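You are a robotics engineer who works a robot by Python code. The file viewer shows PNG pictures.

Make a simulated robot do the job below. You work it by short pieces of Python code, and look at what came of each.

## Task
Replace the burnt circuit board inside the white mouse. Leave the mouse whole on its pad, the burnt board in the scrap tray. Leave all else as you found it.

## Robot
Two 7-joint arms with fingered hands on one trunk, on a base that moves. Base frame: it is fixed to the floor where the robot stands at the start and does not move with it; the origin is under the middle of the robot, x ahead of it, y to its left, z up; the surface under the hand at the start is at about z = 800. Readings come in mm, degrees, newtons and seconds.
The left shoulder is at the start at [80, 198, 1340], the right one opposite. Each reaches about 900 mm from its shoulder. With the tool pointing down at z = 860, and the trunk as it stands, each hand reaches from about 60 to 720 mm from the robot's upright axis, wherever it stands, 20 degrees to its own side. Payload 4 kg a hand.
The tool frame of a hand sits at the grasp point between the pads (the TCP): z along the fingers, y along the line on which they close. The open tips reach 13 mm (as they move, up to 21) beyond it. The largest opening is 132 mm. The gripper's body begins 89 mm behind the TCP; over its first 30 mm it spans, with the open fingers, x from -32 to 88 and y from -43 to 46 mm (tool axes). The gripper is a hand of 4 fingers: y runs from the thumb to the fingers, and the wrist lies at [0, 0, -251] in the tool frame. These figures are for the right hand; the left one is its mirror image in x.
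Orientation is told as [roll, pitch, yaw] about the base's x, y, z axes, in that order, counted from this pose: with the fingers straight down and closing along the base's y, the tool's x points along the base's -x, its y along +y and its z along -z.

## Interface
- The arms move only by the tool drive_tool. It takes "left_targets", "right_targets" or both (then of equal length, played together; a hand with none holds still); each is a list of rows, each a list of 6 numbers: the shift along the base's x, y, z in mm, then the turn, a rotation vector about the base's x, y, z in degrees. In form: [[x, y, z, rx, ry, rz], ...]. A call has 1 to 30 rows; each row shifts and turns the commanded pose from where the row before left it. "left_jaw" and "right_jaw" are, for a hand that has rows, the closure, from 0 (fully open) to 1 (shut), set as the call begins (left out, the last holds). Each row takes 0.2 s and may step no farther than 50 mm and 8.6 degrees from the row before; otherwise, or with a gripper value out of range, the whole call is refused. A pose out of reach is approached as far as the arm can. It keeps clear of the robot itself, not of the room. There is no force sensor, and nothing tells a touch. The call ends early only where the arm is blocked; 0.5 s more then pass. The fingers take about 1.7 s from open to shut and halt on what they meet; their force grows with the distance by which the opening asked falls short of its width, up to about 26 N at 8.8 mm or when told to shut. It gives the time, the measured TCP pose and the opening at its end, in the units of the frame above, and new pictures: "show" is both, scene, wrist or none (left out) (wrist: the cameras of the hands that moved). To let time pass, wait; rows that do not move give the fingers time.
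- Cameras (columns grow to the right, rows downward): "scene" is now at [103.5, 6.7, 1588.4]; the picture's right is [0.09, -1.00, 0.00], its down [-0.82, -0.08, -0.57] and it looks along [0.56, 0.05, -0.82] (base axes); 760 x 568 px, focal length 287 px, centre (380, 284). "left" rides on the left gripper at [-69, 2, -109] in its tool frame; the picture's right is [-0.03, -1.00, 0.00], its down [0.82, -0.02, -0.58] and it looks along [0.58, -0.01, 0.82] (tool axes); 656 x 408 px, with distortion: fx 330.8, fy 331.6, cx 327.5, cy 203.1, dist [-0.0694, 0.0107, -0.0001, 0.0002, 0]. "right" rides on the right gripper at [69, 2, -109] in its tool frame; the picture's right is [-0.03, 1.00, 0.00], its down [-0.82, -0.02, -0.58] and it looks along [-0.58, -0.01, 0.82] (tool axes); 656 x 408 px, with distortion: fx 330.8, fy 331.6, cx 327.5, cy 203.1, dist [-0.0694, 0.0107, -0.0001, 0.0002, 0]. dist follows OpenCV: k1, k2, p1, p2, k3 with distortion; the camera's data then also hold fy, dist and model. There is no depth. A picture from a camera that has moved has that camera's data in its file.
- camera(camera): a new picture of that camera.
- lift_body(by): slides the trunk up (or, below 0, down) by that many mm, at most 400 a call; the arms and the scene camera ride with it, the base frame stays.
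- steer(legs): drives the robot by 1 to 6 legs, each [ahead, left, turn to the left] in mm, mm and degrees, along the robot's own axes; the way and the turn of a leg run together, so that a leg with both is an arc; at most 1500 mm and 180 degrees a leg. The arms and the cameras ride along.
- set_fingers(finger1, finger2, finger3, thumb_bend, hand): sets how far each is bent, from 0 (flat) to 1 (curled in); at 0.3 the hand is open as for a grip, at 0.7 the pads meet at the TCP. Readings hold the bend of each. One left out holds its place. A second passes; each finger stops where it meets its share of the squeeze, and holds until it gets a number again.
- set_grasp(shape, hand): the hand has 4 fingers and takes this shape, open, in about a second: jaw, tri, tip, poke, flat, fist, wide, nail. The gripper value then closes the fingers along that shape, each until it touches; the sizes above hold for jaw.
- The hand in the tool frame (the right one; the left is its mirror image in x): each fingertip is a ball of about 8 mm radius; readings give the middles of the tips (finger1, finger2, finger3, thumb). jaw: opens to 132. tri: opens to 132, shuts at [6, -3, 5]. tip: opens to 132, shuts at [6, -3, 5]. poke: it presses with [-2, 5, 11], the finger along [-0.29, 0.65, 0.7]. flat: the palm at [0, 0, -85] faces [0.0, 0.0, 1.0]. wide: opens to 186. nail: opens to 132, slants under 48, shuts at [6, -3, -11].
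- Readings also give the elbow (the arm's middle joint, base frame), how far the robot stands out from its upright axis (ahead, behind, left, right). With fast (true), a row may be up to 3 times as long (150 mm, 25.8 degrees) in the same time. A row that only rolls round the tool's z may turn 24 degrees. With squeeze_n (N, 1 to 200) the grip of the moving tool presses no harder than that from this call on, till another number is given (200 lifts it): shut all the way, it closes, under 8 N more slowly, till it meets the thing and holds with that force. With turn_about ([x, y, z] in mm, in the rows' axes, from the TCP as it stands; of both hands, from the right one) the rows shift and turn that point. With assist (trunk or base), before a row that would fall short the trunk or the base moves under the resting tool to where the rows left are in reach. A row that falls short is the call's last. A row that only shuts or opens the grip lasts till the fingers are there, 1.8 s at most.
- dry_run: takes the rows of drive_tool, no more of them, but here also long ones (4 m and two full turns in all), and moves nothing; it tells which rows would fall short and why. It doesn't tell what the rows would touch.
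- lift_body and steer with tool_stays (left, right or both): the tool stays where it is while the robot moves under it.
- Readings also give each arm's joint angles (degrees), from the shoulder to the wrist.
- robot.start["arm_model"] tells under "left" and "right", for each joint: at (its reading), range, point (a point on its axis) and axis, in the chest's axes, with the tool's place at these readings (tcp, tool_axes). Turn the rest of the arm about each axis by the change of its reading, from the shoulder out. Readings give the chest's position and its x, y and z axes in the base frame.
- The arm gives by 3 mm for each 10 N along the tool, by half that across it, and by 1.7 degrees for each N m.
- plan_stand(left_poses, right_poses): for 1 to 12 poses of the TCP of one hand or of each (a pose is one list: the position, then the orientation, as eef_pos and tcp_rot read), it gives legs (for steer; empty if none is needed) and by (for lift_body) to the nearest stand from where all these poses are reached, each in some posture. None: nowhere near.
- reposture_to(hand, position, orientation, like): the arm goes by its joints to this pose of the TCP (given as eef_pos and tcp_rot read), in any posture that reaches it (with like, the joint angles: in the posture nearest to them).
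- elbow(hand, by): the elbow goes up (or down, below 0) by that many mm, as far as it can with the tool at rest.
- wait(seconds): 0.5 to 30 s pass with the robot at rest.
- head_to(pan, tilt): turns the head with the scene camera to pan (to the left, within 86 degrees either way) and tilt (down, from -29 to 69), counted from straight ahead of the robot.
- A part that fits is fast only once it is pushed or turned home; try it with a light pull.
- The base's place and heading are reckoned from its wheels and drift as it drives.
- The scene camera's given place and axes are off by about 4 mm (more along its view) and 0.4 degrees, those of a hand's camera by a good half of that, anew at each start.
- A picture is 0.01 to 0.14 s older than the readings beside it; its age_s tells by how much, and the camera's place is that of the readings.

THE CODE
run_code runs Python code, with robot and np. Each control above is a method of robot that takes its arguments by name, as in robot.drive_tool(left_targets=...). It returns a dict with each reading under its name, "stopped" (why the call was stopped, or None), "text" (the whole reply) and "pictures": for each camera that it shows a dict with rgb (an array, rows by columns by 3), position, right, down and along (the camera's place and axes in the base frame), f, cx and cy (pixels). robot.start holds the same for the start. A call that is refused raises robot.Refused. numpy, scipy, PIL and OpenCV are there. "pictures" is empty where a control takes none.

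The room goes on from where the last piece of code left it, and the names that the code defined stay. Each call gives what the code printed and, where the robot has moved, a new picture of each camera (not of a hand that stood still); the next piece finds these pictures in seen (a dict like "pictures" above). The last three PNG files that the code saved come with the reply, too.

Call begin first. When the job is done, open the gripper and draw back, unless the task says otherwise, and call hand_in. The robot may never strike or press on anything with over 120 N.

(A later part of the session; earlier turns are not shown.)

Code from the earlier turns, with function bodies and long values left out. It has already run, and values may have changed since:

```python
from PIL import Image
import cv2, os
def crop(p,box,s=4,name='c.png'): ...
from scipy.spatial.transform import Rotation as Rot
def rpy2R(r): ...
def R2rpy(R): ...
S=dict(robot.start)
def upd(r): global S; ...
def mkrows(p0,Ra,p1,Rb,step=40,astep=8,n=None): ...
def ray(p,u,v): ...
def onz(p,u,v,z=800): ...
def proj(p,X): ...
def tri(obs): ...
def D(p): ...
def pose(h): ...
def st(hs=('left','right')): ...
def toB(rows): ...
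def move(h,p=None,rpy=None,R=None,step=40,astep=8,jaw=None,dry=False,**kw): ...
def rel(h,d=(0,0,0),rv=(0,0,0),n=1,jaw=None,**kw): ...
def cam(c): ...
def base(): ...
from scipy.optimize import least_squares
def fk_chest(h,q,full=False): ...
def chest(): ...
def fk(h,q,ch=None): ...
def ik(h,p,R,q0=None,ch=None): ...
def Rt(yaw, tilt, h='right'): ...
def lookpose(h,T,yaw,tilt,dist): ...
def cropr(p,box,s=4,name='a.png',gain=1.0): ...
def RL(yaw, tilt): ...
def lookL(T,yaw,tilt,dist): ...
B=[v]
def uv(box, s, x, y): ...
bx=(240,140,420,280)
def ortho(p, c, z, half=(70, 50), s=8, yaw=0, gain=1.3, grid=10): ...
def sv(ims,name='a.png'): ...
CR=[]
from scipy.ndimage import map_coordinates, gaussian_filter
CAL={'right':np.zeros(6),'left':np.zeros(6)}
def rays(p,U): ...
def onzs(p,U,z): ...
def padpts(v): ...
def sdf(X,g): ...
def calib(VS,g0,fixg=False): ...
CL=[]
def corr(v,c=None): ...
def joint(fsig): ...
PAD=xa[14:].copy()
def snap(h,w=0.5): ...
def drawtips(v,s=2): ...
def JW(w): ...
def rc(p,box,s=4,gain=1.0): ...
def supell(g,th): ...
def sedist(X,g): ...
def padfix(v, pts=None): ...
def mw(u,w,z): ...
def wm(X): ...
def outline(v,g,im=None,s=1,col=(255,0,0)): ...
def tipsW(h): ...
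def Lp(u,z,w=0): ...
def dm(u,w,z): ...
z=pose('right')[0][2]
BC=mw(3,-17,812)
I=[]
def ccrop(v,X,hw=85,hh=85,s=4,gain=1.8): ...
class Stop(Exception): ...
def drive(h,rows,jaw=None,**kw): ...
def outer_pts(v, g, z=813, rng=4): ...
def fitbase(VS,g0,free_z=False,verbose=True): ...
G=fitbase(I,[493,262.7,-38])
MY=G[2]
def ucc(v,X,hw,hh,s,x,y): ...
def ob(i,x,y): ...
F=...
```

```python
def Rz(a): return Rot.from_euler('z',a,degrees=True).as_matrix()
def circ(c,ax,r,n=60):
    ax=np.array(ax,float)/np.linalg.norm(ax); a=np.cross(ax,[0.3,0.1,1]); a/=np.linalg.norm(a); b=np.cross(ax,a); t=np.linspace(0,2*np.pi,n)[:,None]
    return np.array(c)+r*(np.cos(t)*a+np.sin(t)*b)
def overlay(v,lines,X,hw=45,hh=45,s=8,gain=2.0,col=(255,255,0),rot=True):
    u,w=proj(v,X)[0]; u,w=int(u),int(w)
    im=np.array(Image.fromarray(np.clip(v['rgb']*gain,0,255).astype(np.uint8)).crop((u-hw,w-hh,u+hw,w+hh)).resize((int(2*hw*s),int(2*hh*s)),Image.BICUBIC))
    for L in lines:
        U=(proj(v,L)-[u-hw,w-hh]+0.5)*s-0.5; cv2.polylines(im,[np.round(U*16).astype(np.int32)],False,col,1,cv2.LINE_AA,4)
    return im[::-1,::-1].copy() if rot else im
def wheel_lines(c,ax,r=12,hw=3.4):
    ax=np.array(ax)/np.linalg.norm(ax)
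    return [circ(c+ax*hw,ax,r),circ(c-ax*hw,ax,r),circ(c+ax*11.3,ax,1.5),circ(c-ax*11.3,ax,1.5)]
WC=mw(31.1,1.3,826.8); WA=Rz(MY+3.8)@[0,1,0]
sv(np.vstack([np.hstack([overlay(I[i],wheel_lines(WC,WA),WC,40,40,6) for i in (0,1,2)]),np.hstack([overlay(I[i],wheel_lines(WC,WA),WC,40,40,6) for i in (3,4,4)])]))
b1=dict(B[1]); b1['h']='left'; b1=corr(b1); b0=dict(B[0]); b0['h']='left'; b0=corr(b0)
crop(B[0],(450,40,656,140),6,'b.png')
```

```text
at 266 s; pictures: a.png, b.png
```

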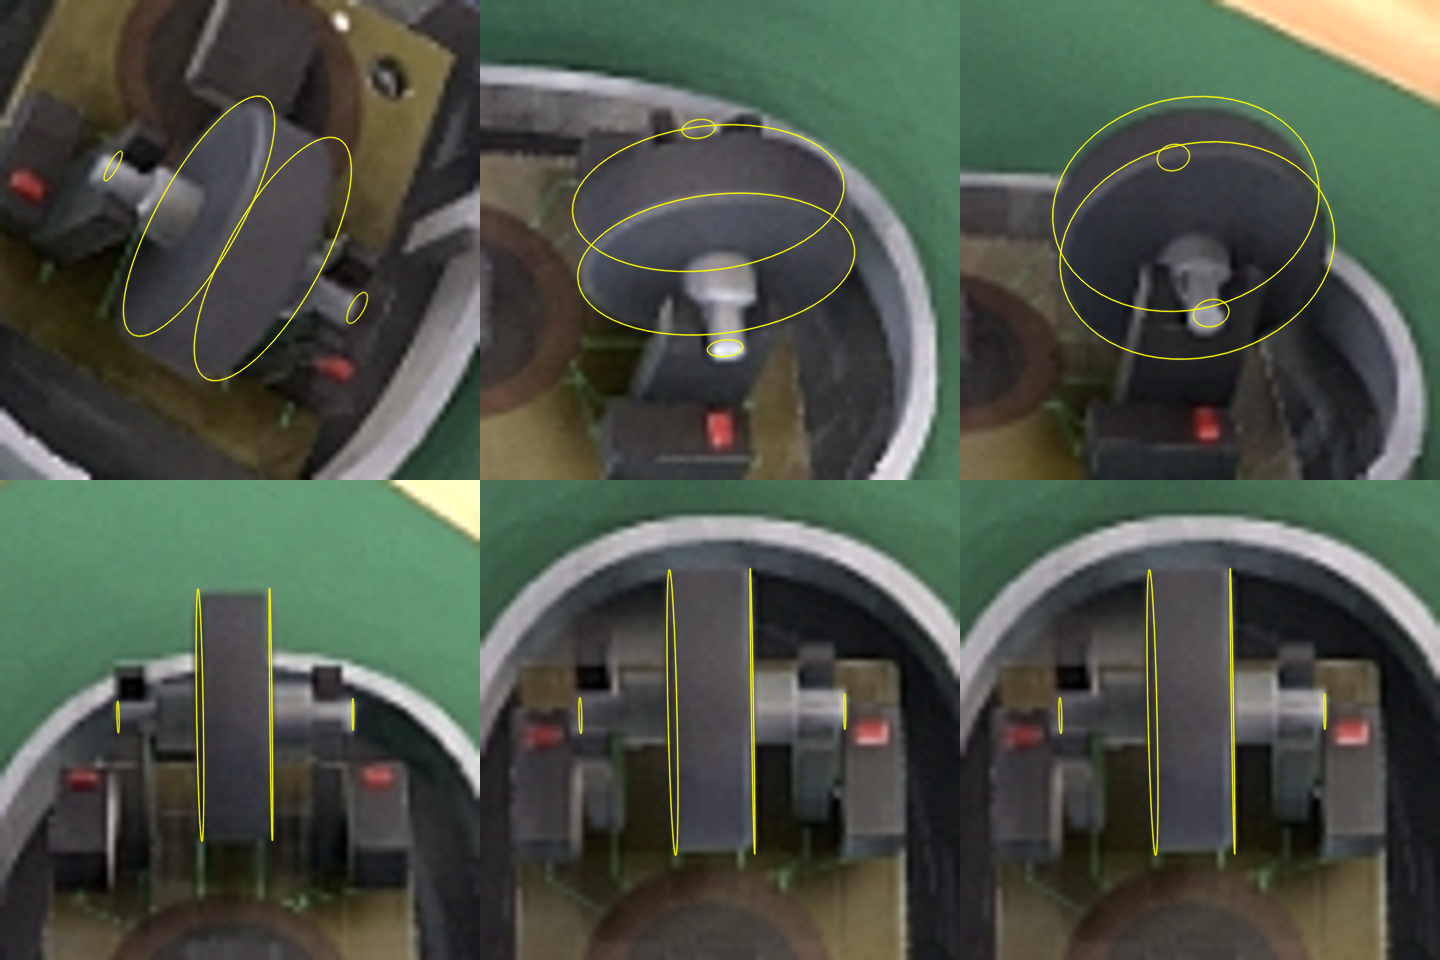

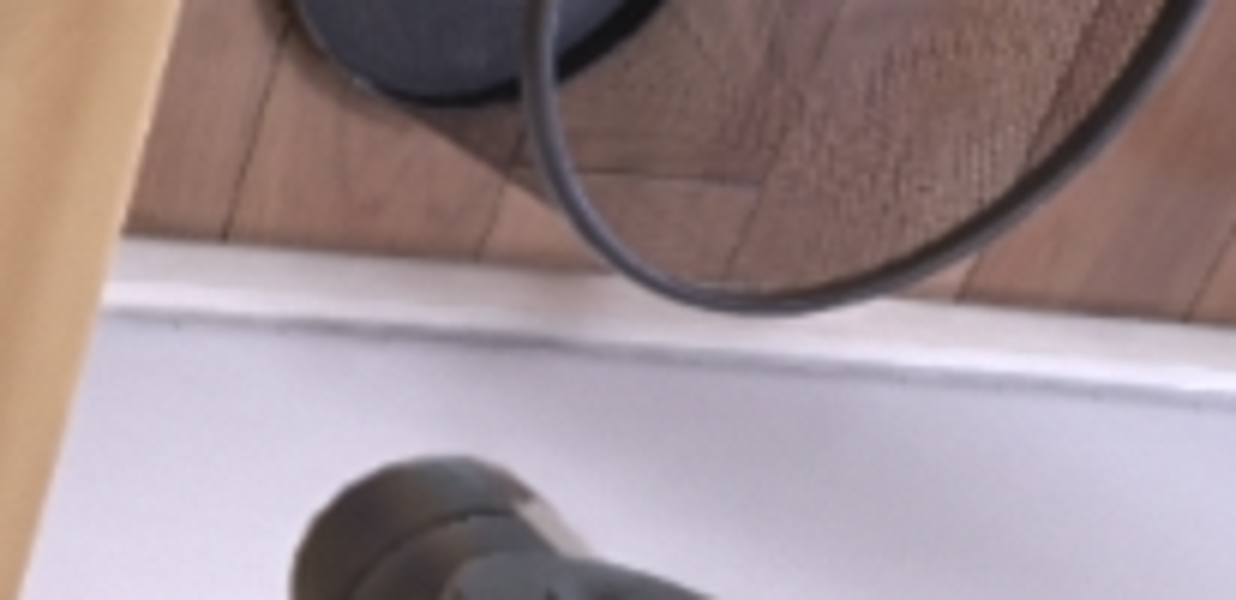

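```python
print('wall/skirting',onz(b0,450+225/6,40+242/6,0),onz(b0,450+960/6,40+303/6,0))
CT={}
for h,VS,sx in (('right',CR,1),('left',CL,-1)):
    Rs=Rot.from_matrix([v['tR'].T@np.stack([v['right'],v['down'],v['along']],1) for v in VS]).mean().as_matrix()
    c=CAL[h]; CT[h]=(np.array([69*sx,1.9,-109.2])+Rs@c[:3], Rs@Rot.from_rotvec(c[3:6],degrees=True).as_matrix())
def setcam(v,p,A):
    q=dict(v); q['position']=p; q['right'],q['down'],q['along']=A.T
    t,Rc=CT[v['h']]; q['R']=A@Rc.T; q['p']=p-q['R']@t
    return q
def camA(v): return np.stack([v['right'],v['down'],v['along']],1)
def look(h,w=0.5,pad=True):
    v=snap(h,w); t,Rc=CT[h]
    A=Rot.from_matrix([camA(v),v['tR']@Rc]).mean().as_matrix(); p=(v['position']+v['tp']+v['tR']@t)/2
    v=setcam(v,p,A); v['npad']=0
    if pad:
        try:
            e=padpts(v); e=e[np.abs(sdf(onzs(v,e,PAD[6]),PAD))<3]
            if len(e)>15:
                q=padfix(v,e); v=setcam(q,q['position'],camA(q)); v['npad']=len(e)
        except Exception as ex: print('no pad',ex)
    return v
def tipsV(v): return v['p']+v['tips']@v['R'].T
def drawtips(v,s=2,gain=1.5):
    im=cv2.resize(np.clip(v['rgb']*gain,0,255).astype(np.uint8),None,fx=s,fy=s,interpolation=cv2.INTER_CUBIC)
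    for X in tipsV(v):
        U=(proj(v,circ(X,X-v['position'],8))+0.5)*s-0.5
        cv2.polylines(im,[np.round(U*16).astype(np.int32)],True,(255,255,0),1,cv2.LINE_AA,4)
    return im
def servo(h,p,R,tol=0.4,n=3,pad=True):
    for i in range(n):
        v=look(h,pad=pad); d=np.array(p)-v['p']; rv=Rot.from_matrix(R@v['R'].T).as_rotvec(degrees=True)
        print('  err',np.round(d,2).tolist(),np.round(rv,2).tolist(),v['npad'])
        if np.abs(d).max()<tol and np.abs(rv).max()<0.3: return v
        rel(h,d,rv,n=max(1,int(np.linalg.norm(d)/10)+1))
    return look(h,pad=pad)
WC=mw(31.1,1.2,826.3)
Rw=rpy2R([0,0,MY+3.8+90]); Pw=WC-Rw@np.array([-18,0,5])+[0,0,0.5]; print(Pw,ik('right',Pw,Rw))
move('right',Pw+[0,0,55],R=Rw,step=20,astep=8)
rel('right',jaw=JW(42),squeeze_n=5); upd(robot.wait(seconds=1))
move('left',mw(-85,25,880),R=RL(MY-8,28),step=20,astep=6)
v=servo('right',Pw+[0,0,25],Rw); print(wm(tipsV(v))); st()
sv(drawtips(v,3)[200:900,500:1500][::-1,::-1].copy())
```

```text
wall/skirting [   3.9 1087.1    0. ] [-419.5 1098.4    0. ]
[506.2 231.  831.8] (array([ -1.1, -29.8,  49. ,  72.4, 143.6, 111.7,   1.6]), np.float64(0.0003200552329404845))
  err [-0.84, -0.49, -31.33] [0.33, -0.25, 0.4] 99
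  err [-0.5, 0.17, 0.36] [-0.28, 0.15, -0.1] 95
  err [0.31, 0.05, -0.32] [-0.26, 0.14, -0.14] 94
[[  4.3 -36.8 851.7]
 [  1.9  -0.7 852.1]
 [ 59.1   2.8 852.3]
 [ 62.4 -32.4 851.6]]
left [445.8 340.1 882.7] [  0.   28.1 131. ] w 131.7 j [-48.3, -15.2, 1.2, 117.6, 153.5, 90.0, 63.2]
right [504.9 230.8 857.7] [ 0.1 -0.3 52.8] w 42.0 j [-1.2, -35.2, 58.2, 71.4, 141.8, 115.6, -0.3]
at 277 s; pictures: scene, right, left, a.png
```

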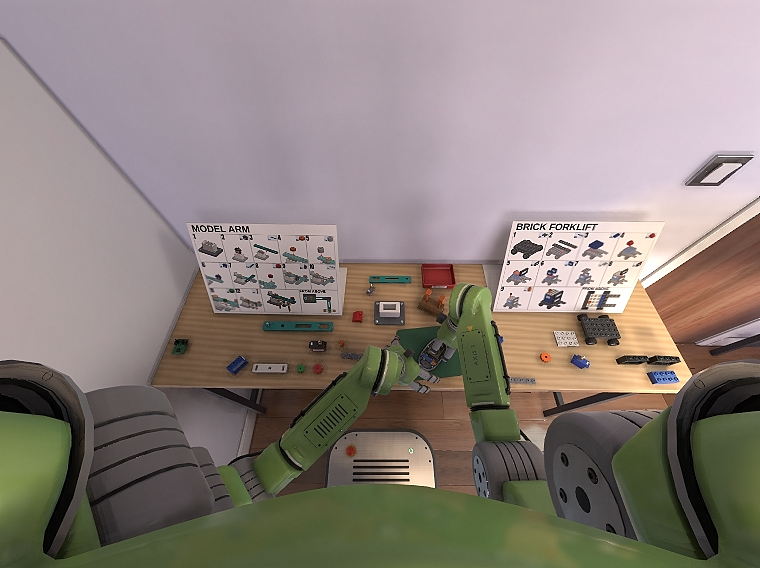

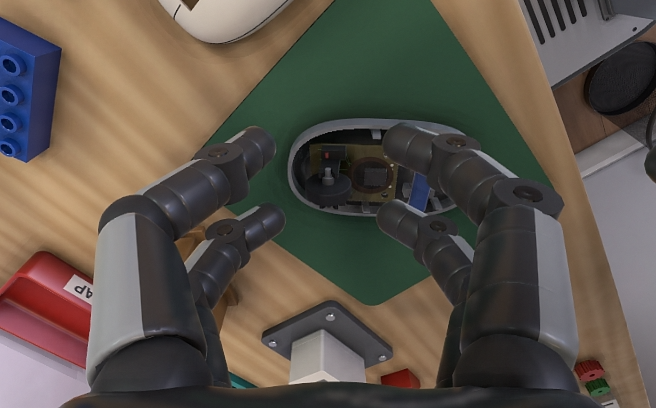

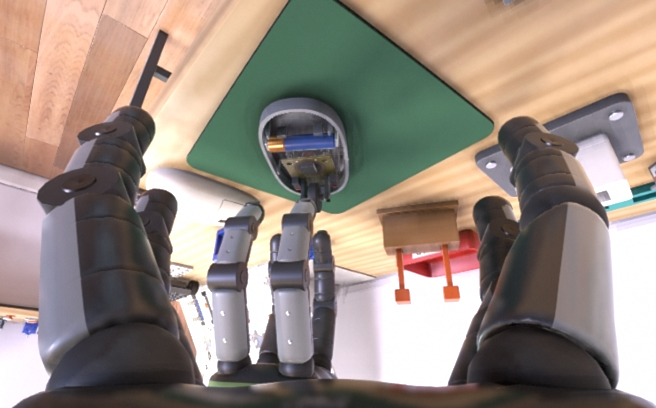

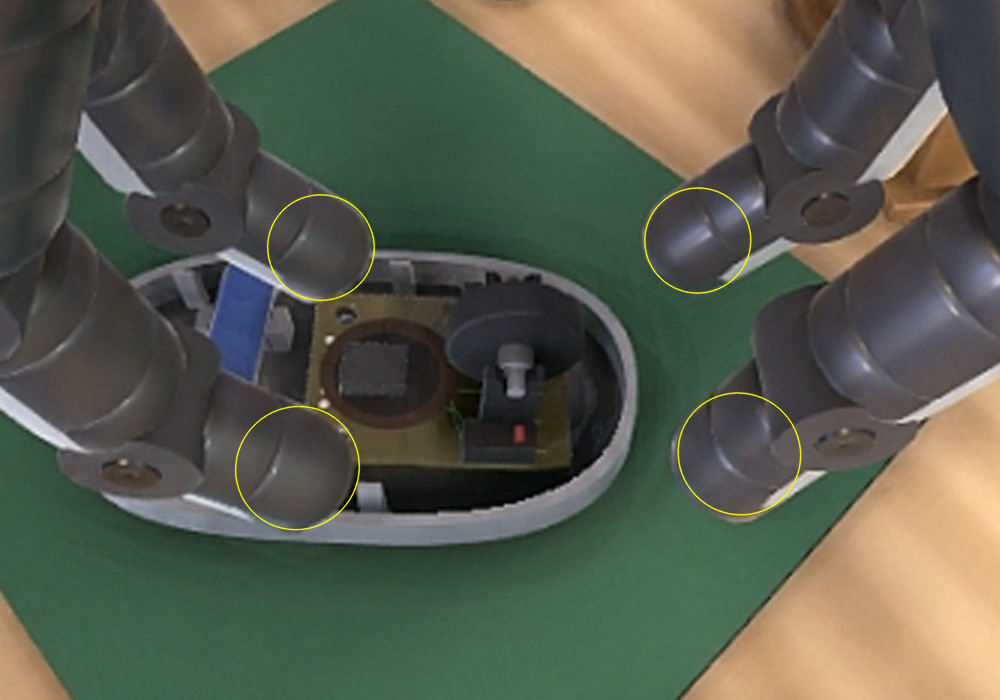

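```python
rel('right',jaw=JW(34)); upd(robot.wait(seconds=1))
rel('right',[0,0,-16],n=3)
v=servo('right',Pw+[0,0,0.8],Rw); print(wm(tipsV(v)))
l=look('left',0)
sv([overlay(v,wheel_lines(WC,WA,11.5,3.3),WC,80,60,4.5),ccrop(l,WC,60,60,4.5,1.2)])
```

```text
err [0.67, 0.87, -7.56] [-0.27, 0.11, -0.17] 63
  err [-0.01, -0.72, -0.08] [0.22, 0.08, -0.12] 68
  err [-0.84, 0.62, 0.4] [0.22, -0.02, 0.35] 64
[[  7.8 -36.5 828.7]
 [  5.5   0.6 829.2]
 [ 55.2   3.2 828.9]
 [ 58.3 -33.1 827. ]]
at 284 s; pictures: scene, right, a.png
```

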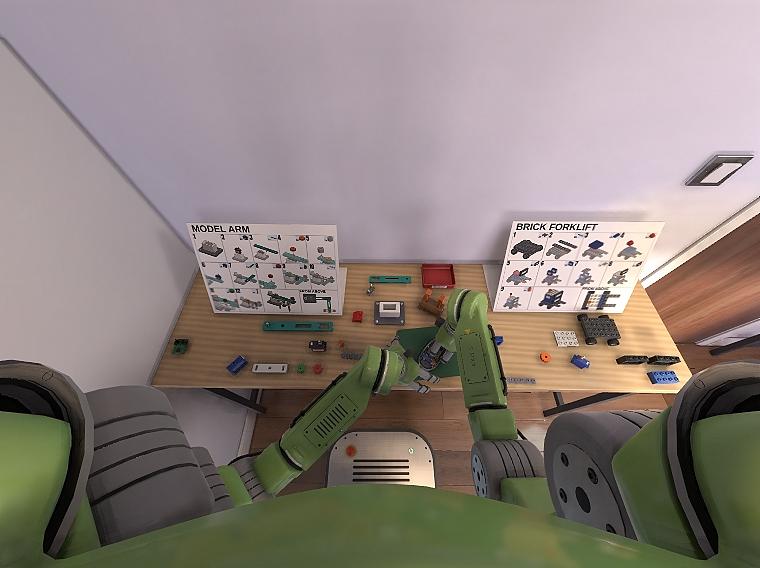

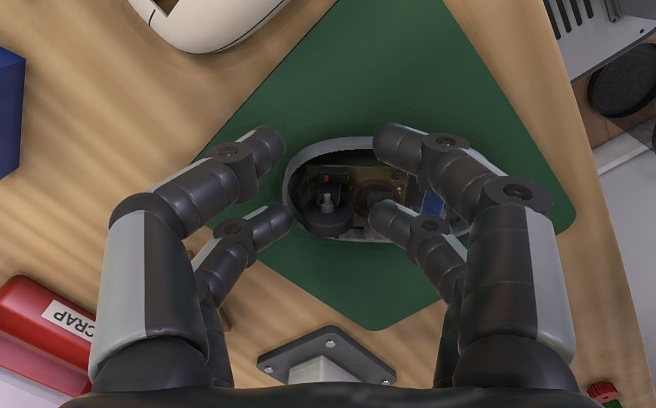

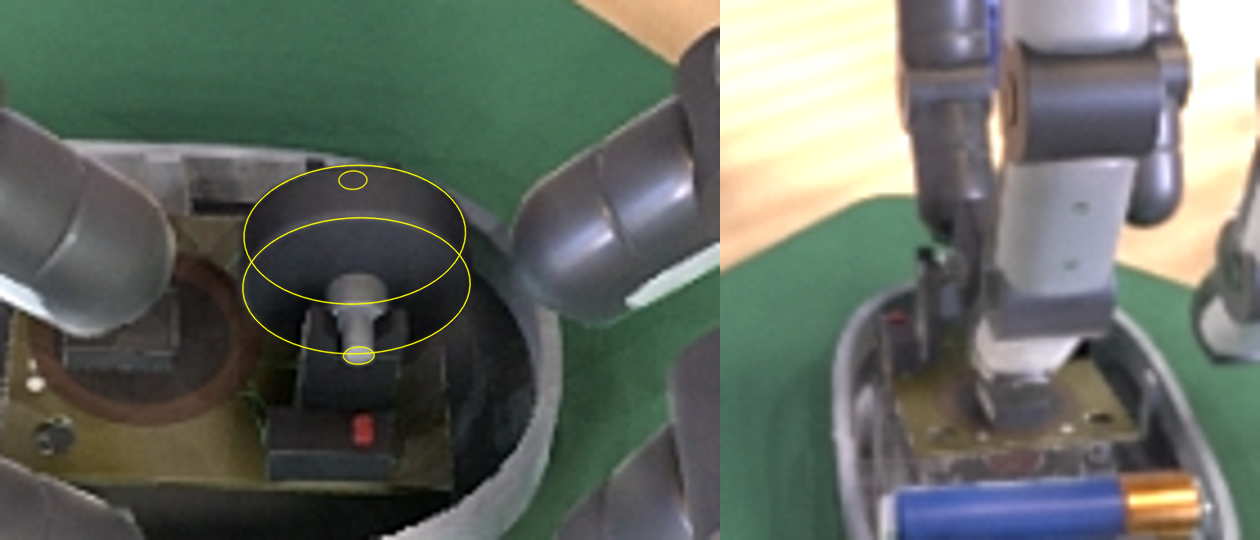

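```python
rel('right',dm(0.7,-0.4,-1.2)); v=look('right'); print(wm(tipsV(v)))
rel('right',jaw=1,squeeze_n=4); upd(robot.wait(seconds=1)); v0=look('right'); print(wm(tipsV(v0)),S['right_gripper_width'],S['right_bend'])
rel('right',[0,0,5],n=4); v1=look('right'); l=look('left',0); print(wm(tipsV(v1)))
sv(np.vstack([np.hstack([overlay(x,wheel_lines(WC,WA,11.5,3.3),WC,80,55,4.5) for x in (v0,v1)])]),'a.png'); sv(ccrop(l,WC,70,70,6,1.2),'b.png')
```

```text
[[  8.5 -36.6 827.7]
 [  6.2   0.5 828.1]
 [ 55.9   3.1 827.9]
 [ 59.  -33.1 826. ]]
[[ 25.9 -34.8 827.4]
 [ 13.4  -0.4 827.5]
 [ 49.1   2.5 827.1]
 [ 38.6 -34.5 827.2]] 3.5 [0.7, 0.64, 0.64, 0.7]
[[ 25.1 -35.3 832.6]
 [ 12.6  -0.9 832.7]
 [ 48.4   2.  832.2]
 [ 37.8 -35.  832.4]]
at 290 s; pictures: scene, right, a.png, b.png
```

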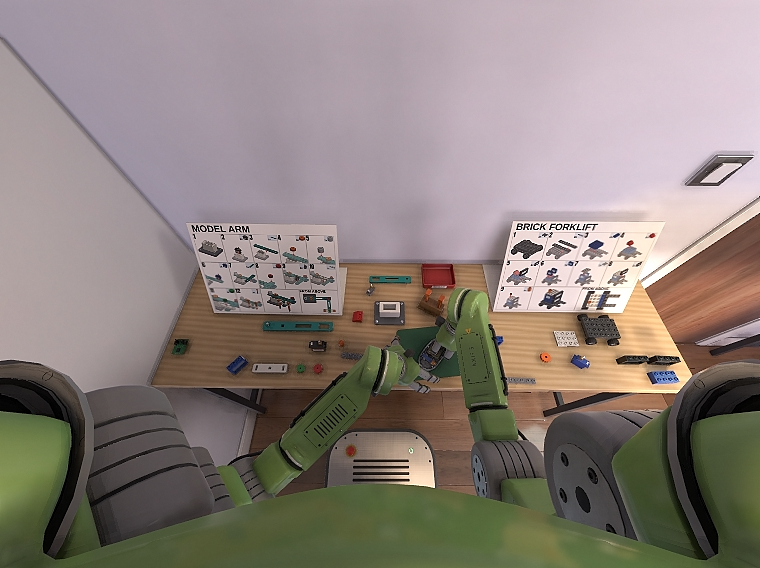

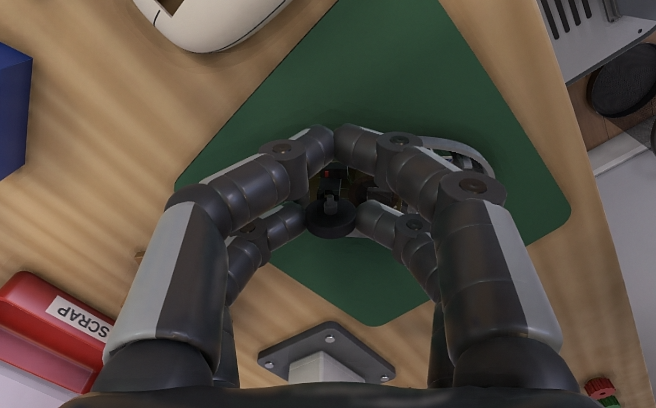

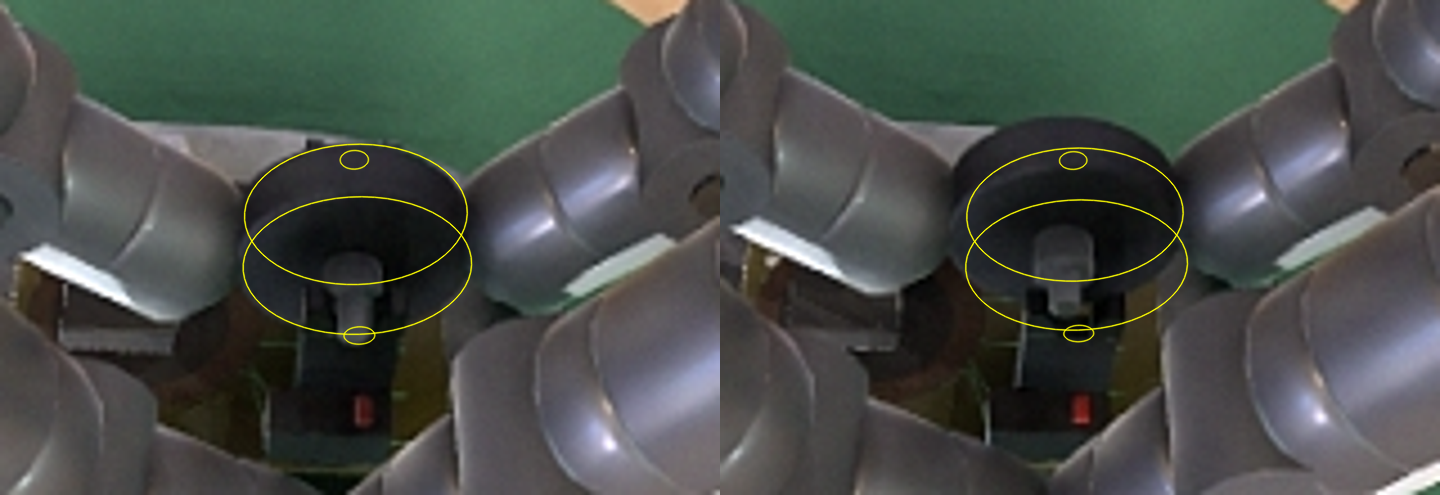

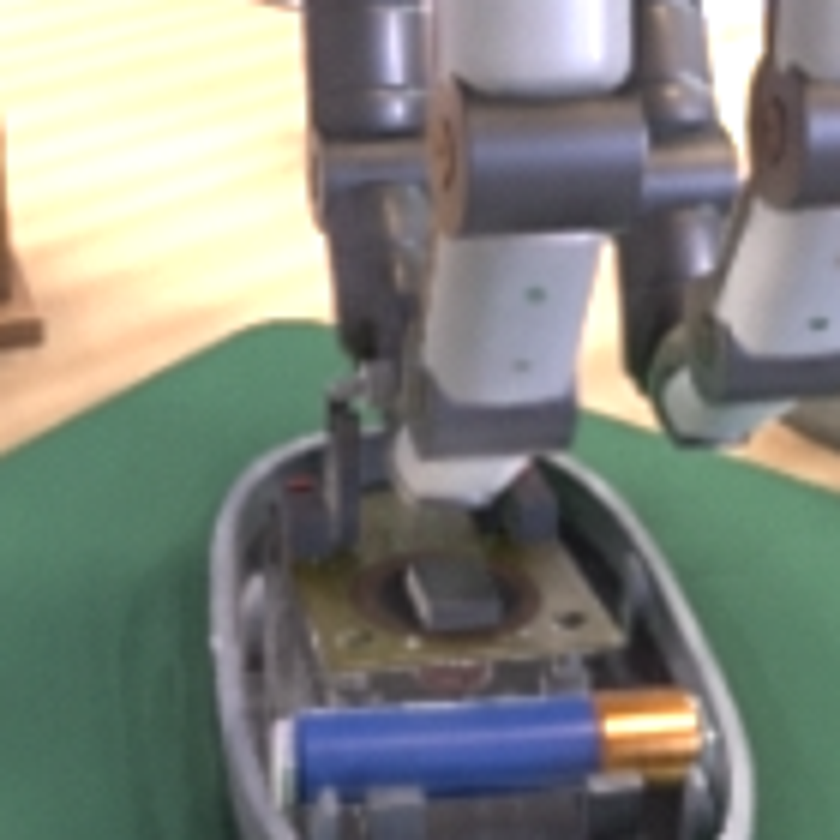

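```python
rel('right',[0,0,10],n=4); rel('right',[0,0,20],n=3)
v=look('right'); l=look('left',0)
c=v['p']+v['R']@np.array([-18,0,5.9]); ax=v['R']@[1,0,0]
sv([overlay(v,wheel_lines(c,ax,11.5,3.3),c,50,50,7,2.5),overlay(l,wheel_lines(c,ax,11.5,3.3),c,50,50,7,1.3)]); print(S['right_fingertips'])
```

```text
[[17.5, 7.9, 5.1], [-17.7, 18.0, 5.2], [-18.1, -17.9, 5.5], [18.0, -4.8, 5.3]]
at 293 s; pictures: scene, right, a.png
```

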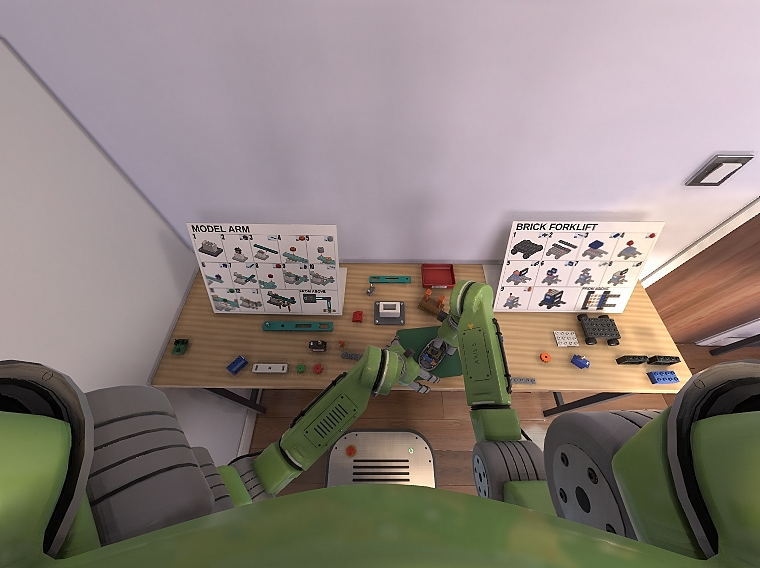

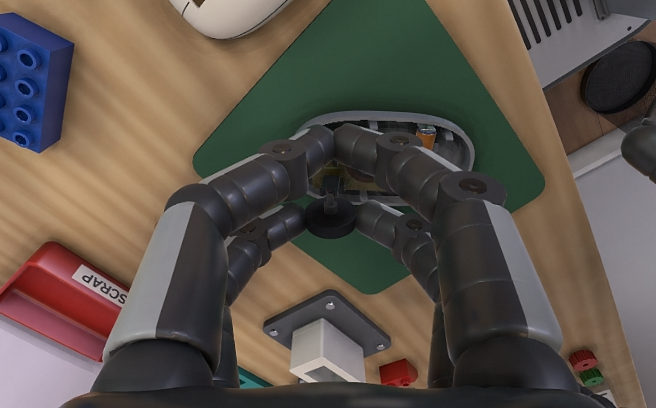

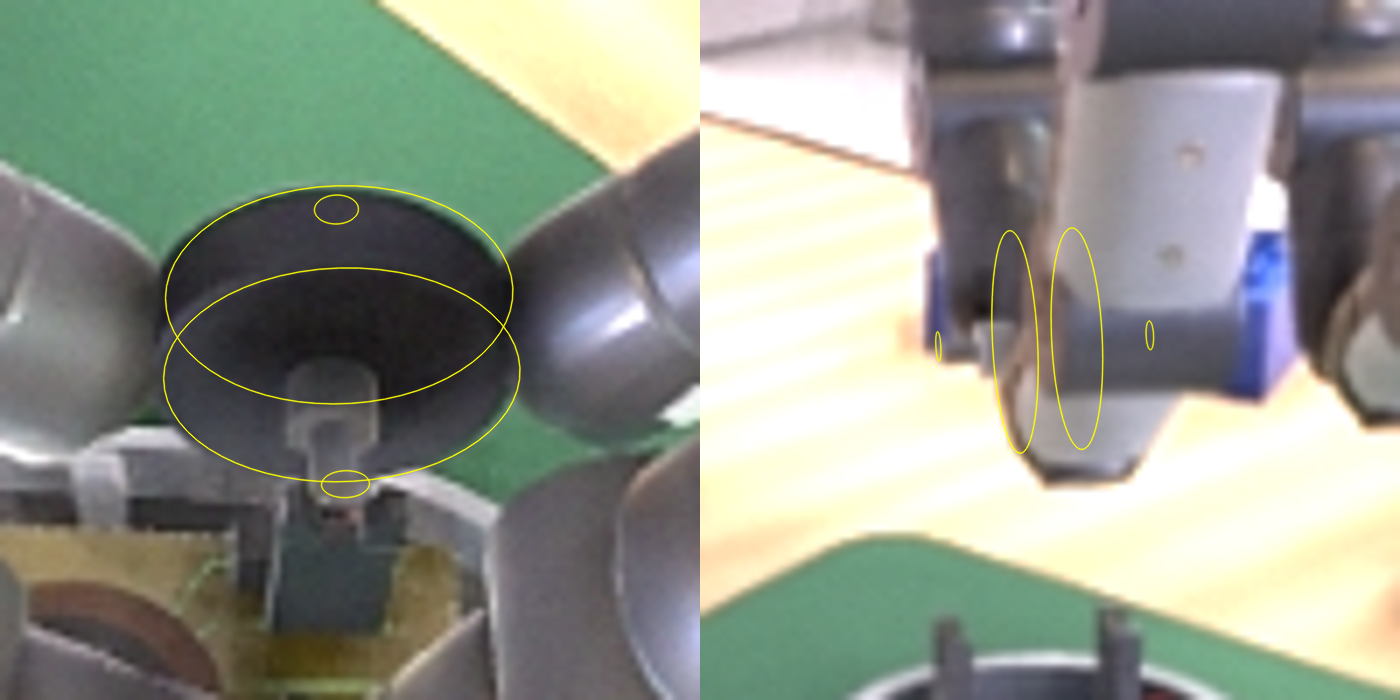

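```python
move('right',[520,140,900],R=Rw,step=15)
J=[]
FK=mw(30,1,820)
for yaw,tilt,dist in [(MY+4,0,150),(MY+4,-28,150),(MY-45,-10,160)]:
    p,R=lookL(FK,yaw,tilt,dist); q,e=ik('left',p,R); print(p,q,round(e,1))
    if p[2]<845: p[2]=845
    move('left',p+[0,0,30],R=R,step=20,astep=6); move('left',p,R=R,step=15); J.append(look('left')); print(J[-1]['npad'])
    rel('left',[0,0,25],n=2)
sv([ccrop(v,mw(18,0,815),55,75,4.5,1.3) for v in J])
```

```text
[502.2 257.1 834. ] [-49.6  25.2  -3.6  71.3 142.6 113.7  65.4] 0.0
150
[509.1 251.9 840.8] [-46.9  60.4 -12.1  18.8 150.3 107.8  64.9] 21.4
left [504.5 256.7 870.1] [  0.1  -6.6 143. ] w 131.7 j [-48.9, 28.7, 0.7, 66.7, 135.5, 128.3, 56.6]
Traceback (most recent call last):
  File "code54", line 8, in <module>
    move('left',p+[0,0,30],R=R,step=20,astep=6); move('left',p,R=R,step=15); J.append(look('left')); print(J[-1]['npad'])
    ~~~~^^^^^^^^^^^^^^^^^^^^^^^^^^^^^^^^^^^^^^^
  File "code5", line 35, in move
    return drive(h,rows,jaw,**kw)
  File "code48", line 11, in drive
    st(h); raise Stop(str(r.get('stopped'))+str(bad))
           ^^^^^^^^^^^^^^^^^^^^^^^^^^^^^^^^^^^^^^^^^^
Stop: None['left hand out of reach, approached as far as the arm can: row 2 (row 2: the arm would meet the other arm; short by 2.0 mm and 5.0 degrees)']
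at 300 s; pictures: scene, right, left
```

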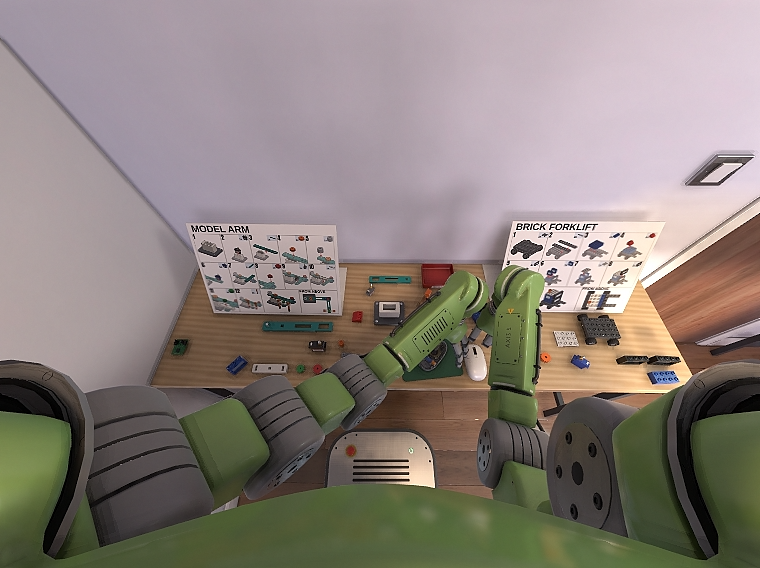

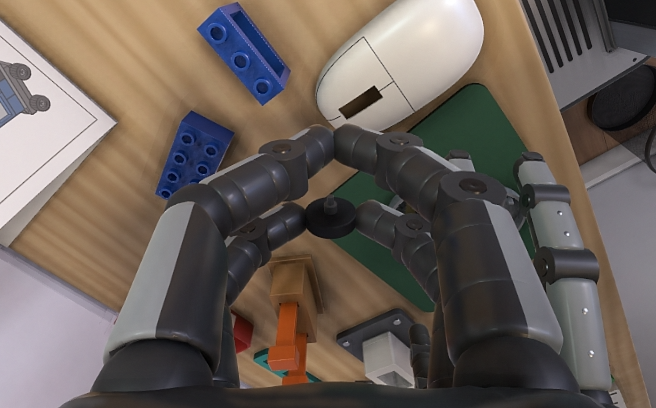

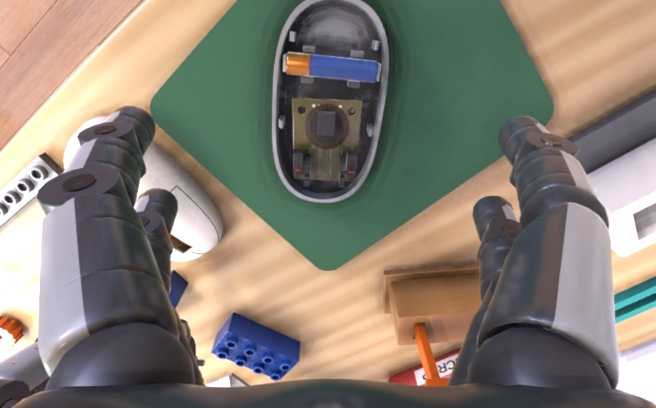

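```python
move('right',[500,30,900],R=Rw,step=15)
J.append(look('left'))
for yaw,tilt,dist in [(MY-48,5,165)]:
    p,R=lookL(FK,yaw,tilt,dist); q,e=ik('left',p,R); print(p,q,round(e,1))
    move('left',p+[0,0,40],R=R,step=20,astep=6); move('left',p+[0,0,10],R=R,step=15); J.append(look('left')); print(J[-1]['npad'])
    rel('left',[0,0,25],n=2)
sv([ccrop(J[0],mw(18,0,815),55,70,6,1.3),ccrop(J[2],mw(18,0,815),70,70,6,1.3)])
```

```text
[516.1 274.7 843.9] [-45.1  18.8   1.6  75.8 146.4 113.    9.6] 0.0
164
at 308 s; pictures: scene, right, left, a.png
```

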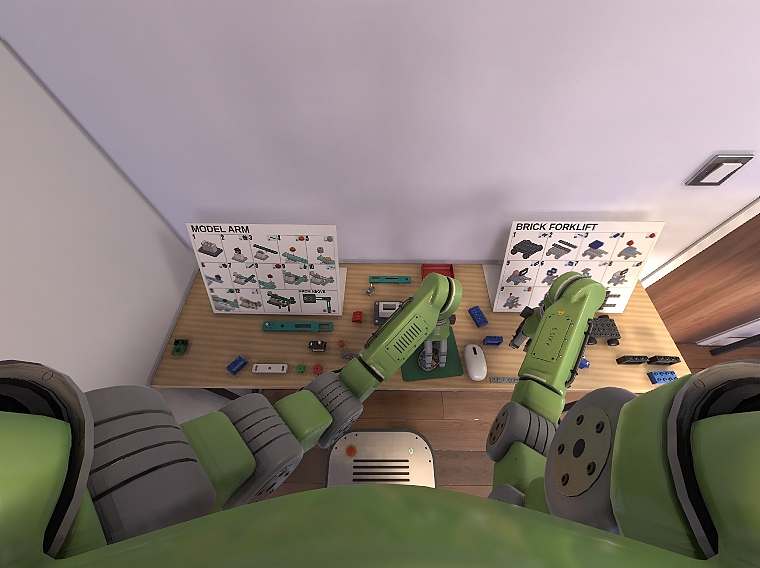

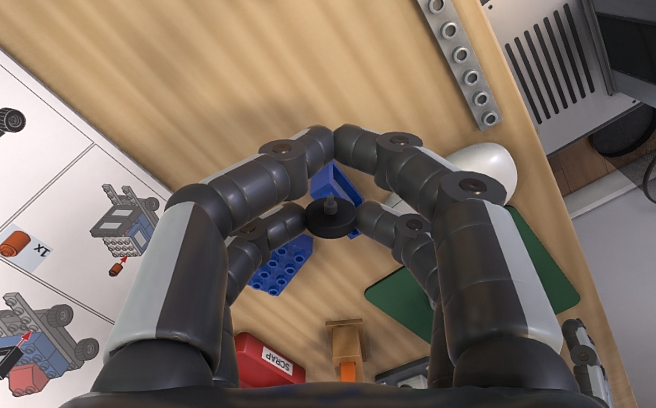

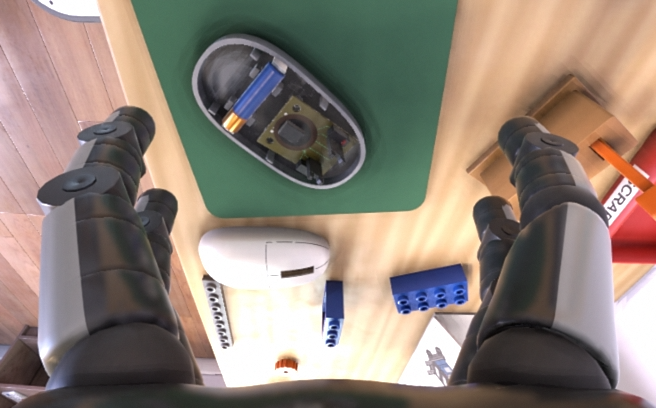

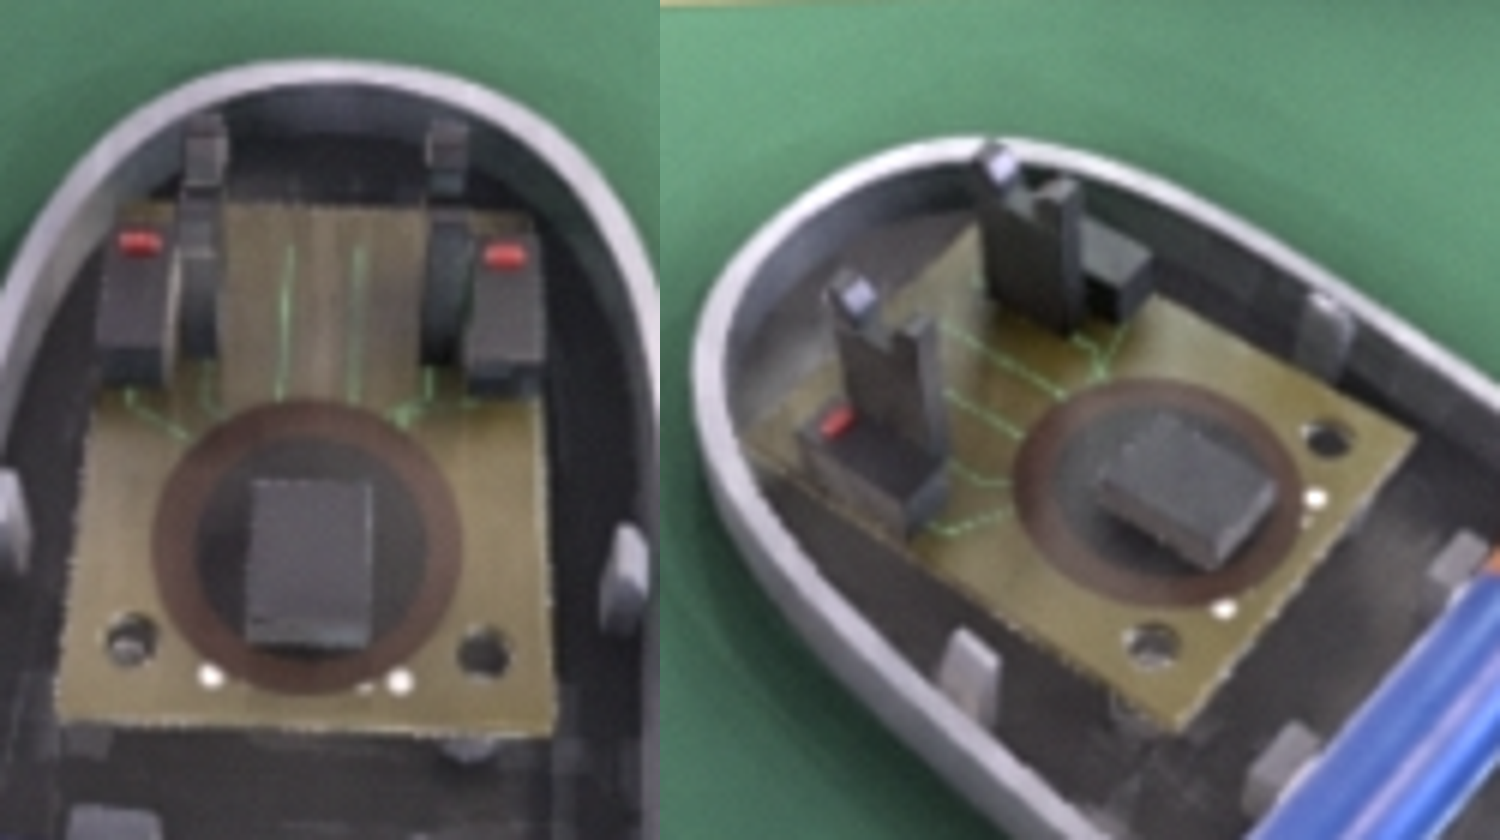

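```python
def box(x0,x1,y0,y1,z0,z1):
    c=[(x0,y0),(x1,y0),(x1,y1),(x0,y1),(x0,y0)]
    return [np.array([(x,y,z) for x,y in c]) for z in (z0,z1)]+[np.array([(x,y,z0),(x,y,z1)]) for x,y in c[:4]]
def board_model(full=True):
    L=[box(-5.7,41.5,-18,18,0,0)[0]]+[circ([0,s*13.1,0],[0,0,1],2) for s in (1,-1)]
    if full:
        for s in (1,-1):
            for y in (7.5,10.3): L.append(np.array([(25.3,s*y,0),(25.3,s*y,18),(27,s*y,18),(28.4,s*y,16),(28.4,s*y,14.4),(31.9,s*y,14.4),(31.9,s*y,16),(33.3,s*y,18),(35,s*y,18),(35,s*y,0)]))
            L.append(box(22.5,35,s*11.3,s*17,0,6.5)[1])
        L.append(box(-1.2,10.8,-4.5,4.5,0,2.5)[1])
    return L
def xf(L,o,R): return [o+l@R.T for l in L]
def Rb(yaw,pitch=0,roll=0): return Rot.from_euler('xyz',[roll,pitch,yaw],degrees=True).as_matrix()
OB=(mw(-0.4,-0.1,814.0),Rb(MY+3.7,6))
b2=dict(B[2]); b2['h']='left'; b2=corr(b2)
pts={'holeFar':((401,189),(317,420)),'holeNear':((375,388),(260,603)),'rearFar':((354,157),(261,390)),'rearNear':((313,431),(172,646)),'frontFar':((805,173),(806,409)),'frontNear':((814,449),(832,668))}
T={k:tri([(b1,*uv(bx,6,*a)),(b2,*uv(bx,6,*b))])[0] for k,(a,b) in pts.items()}; print(T)
d=T['frontFar']+T['frontNear']-T['rearFar']-T['rearNear']
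NB=((T['holeFar']+T['holeNear'])/2,Rb(np.degrees(np.arctan2(d[1],d[0])))); print(NB[0],np.degrees(np.arctan2(d[1],d[0])))
sv([overlay(v,xf(board_model(),*OB),mw(18,0,817),55,65,6,1.3) for v in (J[0],J[2])],'a.png')
sv([overlay(v,xf(board_model(),*NB),NB[0]+[18,0,5],60,45,6,1.5) for v in (b1,b2)],'b.png')
```

```text
{'holeFar': array([ 506.7, 1046.3,  809.5]), 'holeNear': array([ 506. , 1020.3,  809.9]), 'rearFar': array([ 501.5, 1050.3,  809.9]), 'rearNear': array([ 500.5, 1015.2,  809.8]), 'frontFar': array([ 548. , 1049. ,  809.8]), 'frontNear': array([ 547. , 1013.9,  810.1])}
[ 506.4 1033.3  809.7] -1.6204535298803195
at 308 s; pictures: a.png, b.png
```

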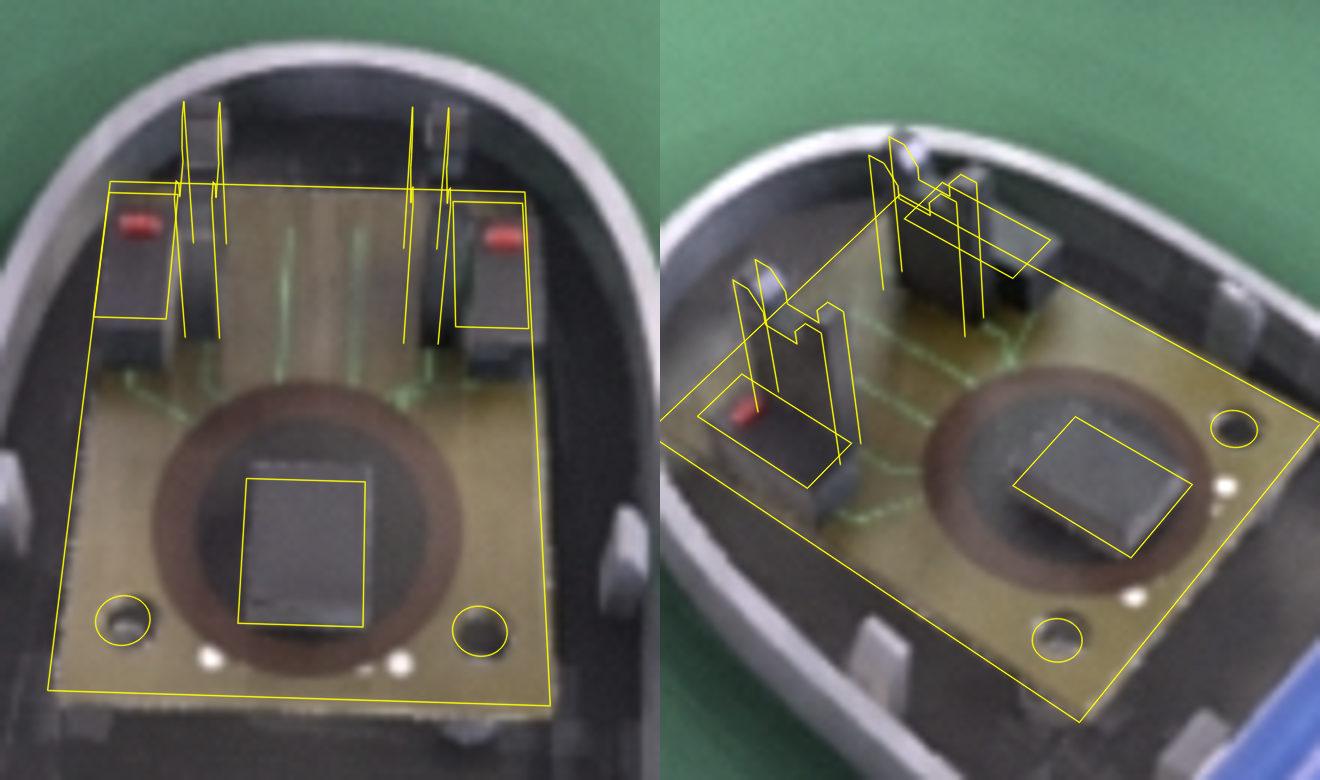

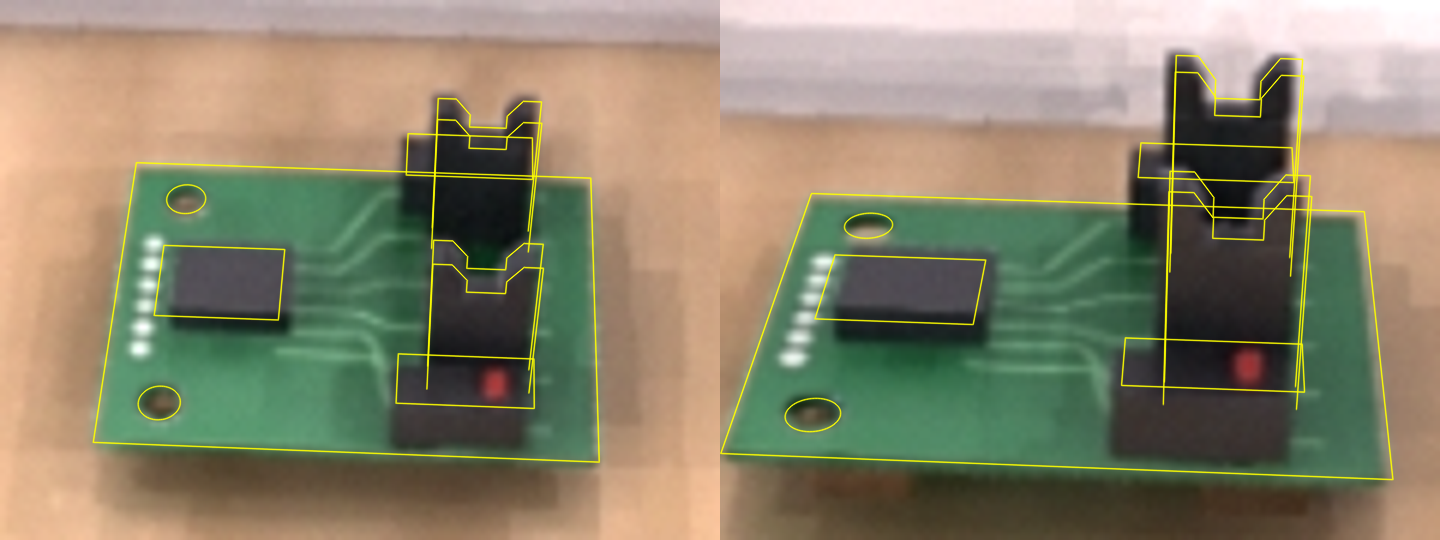

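```python
def board_model(full=True):
    L=[box(-5.7,41.3,-17.7,17.7,0,0)[0]]+[circ([0,s*13.05,0],[0,0,1],2) for s in (1,-1)]
    if full:
        for s in (1,-1):
            for y in (8,11): L.append(np.array([(24.7,s*y,0),(24.7,s*y,18),(26.3,s*y,18),(27.8,s*y,16),(27.8,s*y,14.4),(31.4,s*y,14.4),(31.4,s*y,16),(32.9,s*y,18),(34.5,s*y,18),(34.5,s*y,0)]))
            L.append(box(21.8,34,s*11.7,s*17.3,0,6)[1])
        L.append(box(0.3,11.7,-4.5,4.5,0,2.7)[1])
    return L
OB=(mw(-0.7,-0.4,813.8),Rb(MY+3.1,6))
GT=OB[0]+OB[1]@np.array([29.6,0,16.6]); Rl=RL(MY+3.1,0); Pl=GT-Rl@np.array([-18,0,5]); print(wm(GT),Pl,ik('left',Pl,Rl))
move('left',Pl+[0,0,45],R=Rl,step=20,astep=8)
rel('left',jaw=JW(36),squeeze_n=5); upd(robot.wait(seconds=1))
v=servo('left',Pl+[0,0,18],Rl,n=2)
v=servo('left',Pl+[0,0,1],Rl,n=2); print(wm(tipsV(v)))
sv(overlay(v,xf(board_model(),*OB)+[circ(X,X-v['position'],8) for X in tipsV(v)],mw(22,0,820),100,80,6,1.3))
```

```text
[ 30.4   1.3 827.2] [530.9 234.7 832.2] (array([-48.8,  32.8,  -2.6,  57.3, 146.5, 105.9,  67.7]), np.float64(0.00038244503725049905))
  err [1.65, 1.95, -27.88] [-0.2, 0.07, 0.04] 103
  err [-0.07, 0.0, 0.15] [0.18, -0.14, -0.18] 45
  err [-0.02, 0.02, -16.91] [0.18, -0.14, -0.19] 45
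  err [0.47, -0.04, -0.77] [0.01, -0.06, -0.28] 48
[[ 31.8 -24.6 827.8]
 [ 68.  -22.2 829.2]
 [ 64.5  29.6 828.7]
 [ 29.1  27.6 828.2]]
at 318 s; pictures: scene, left, a.png
```

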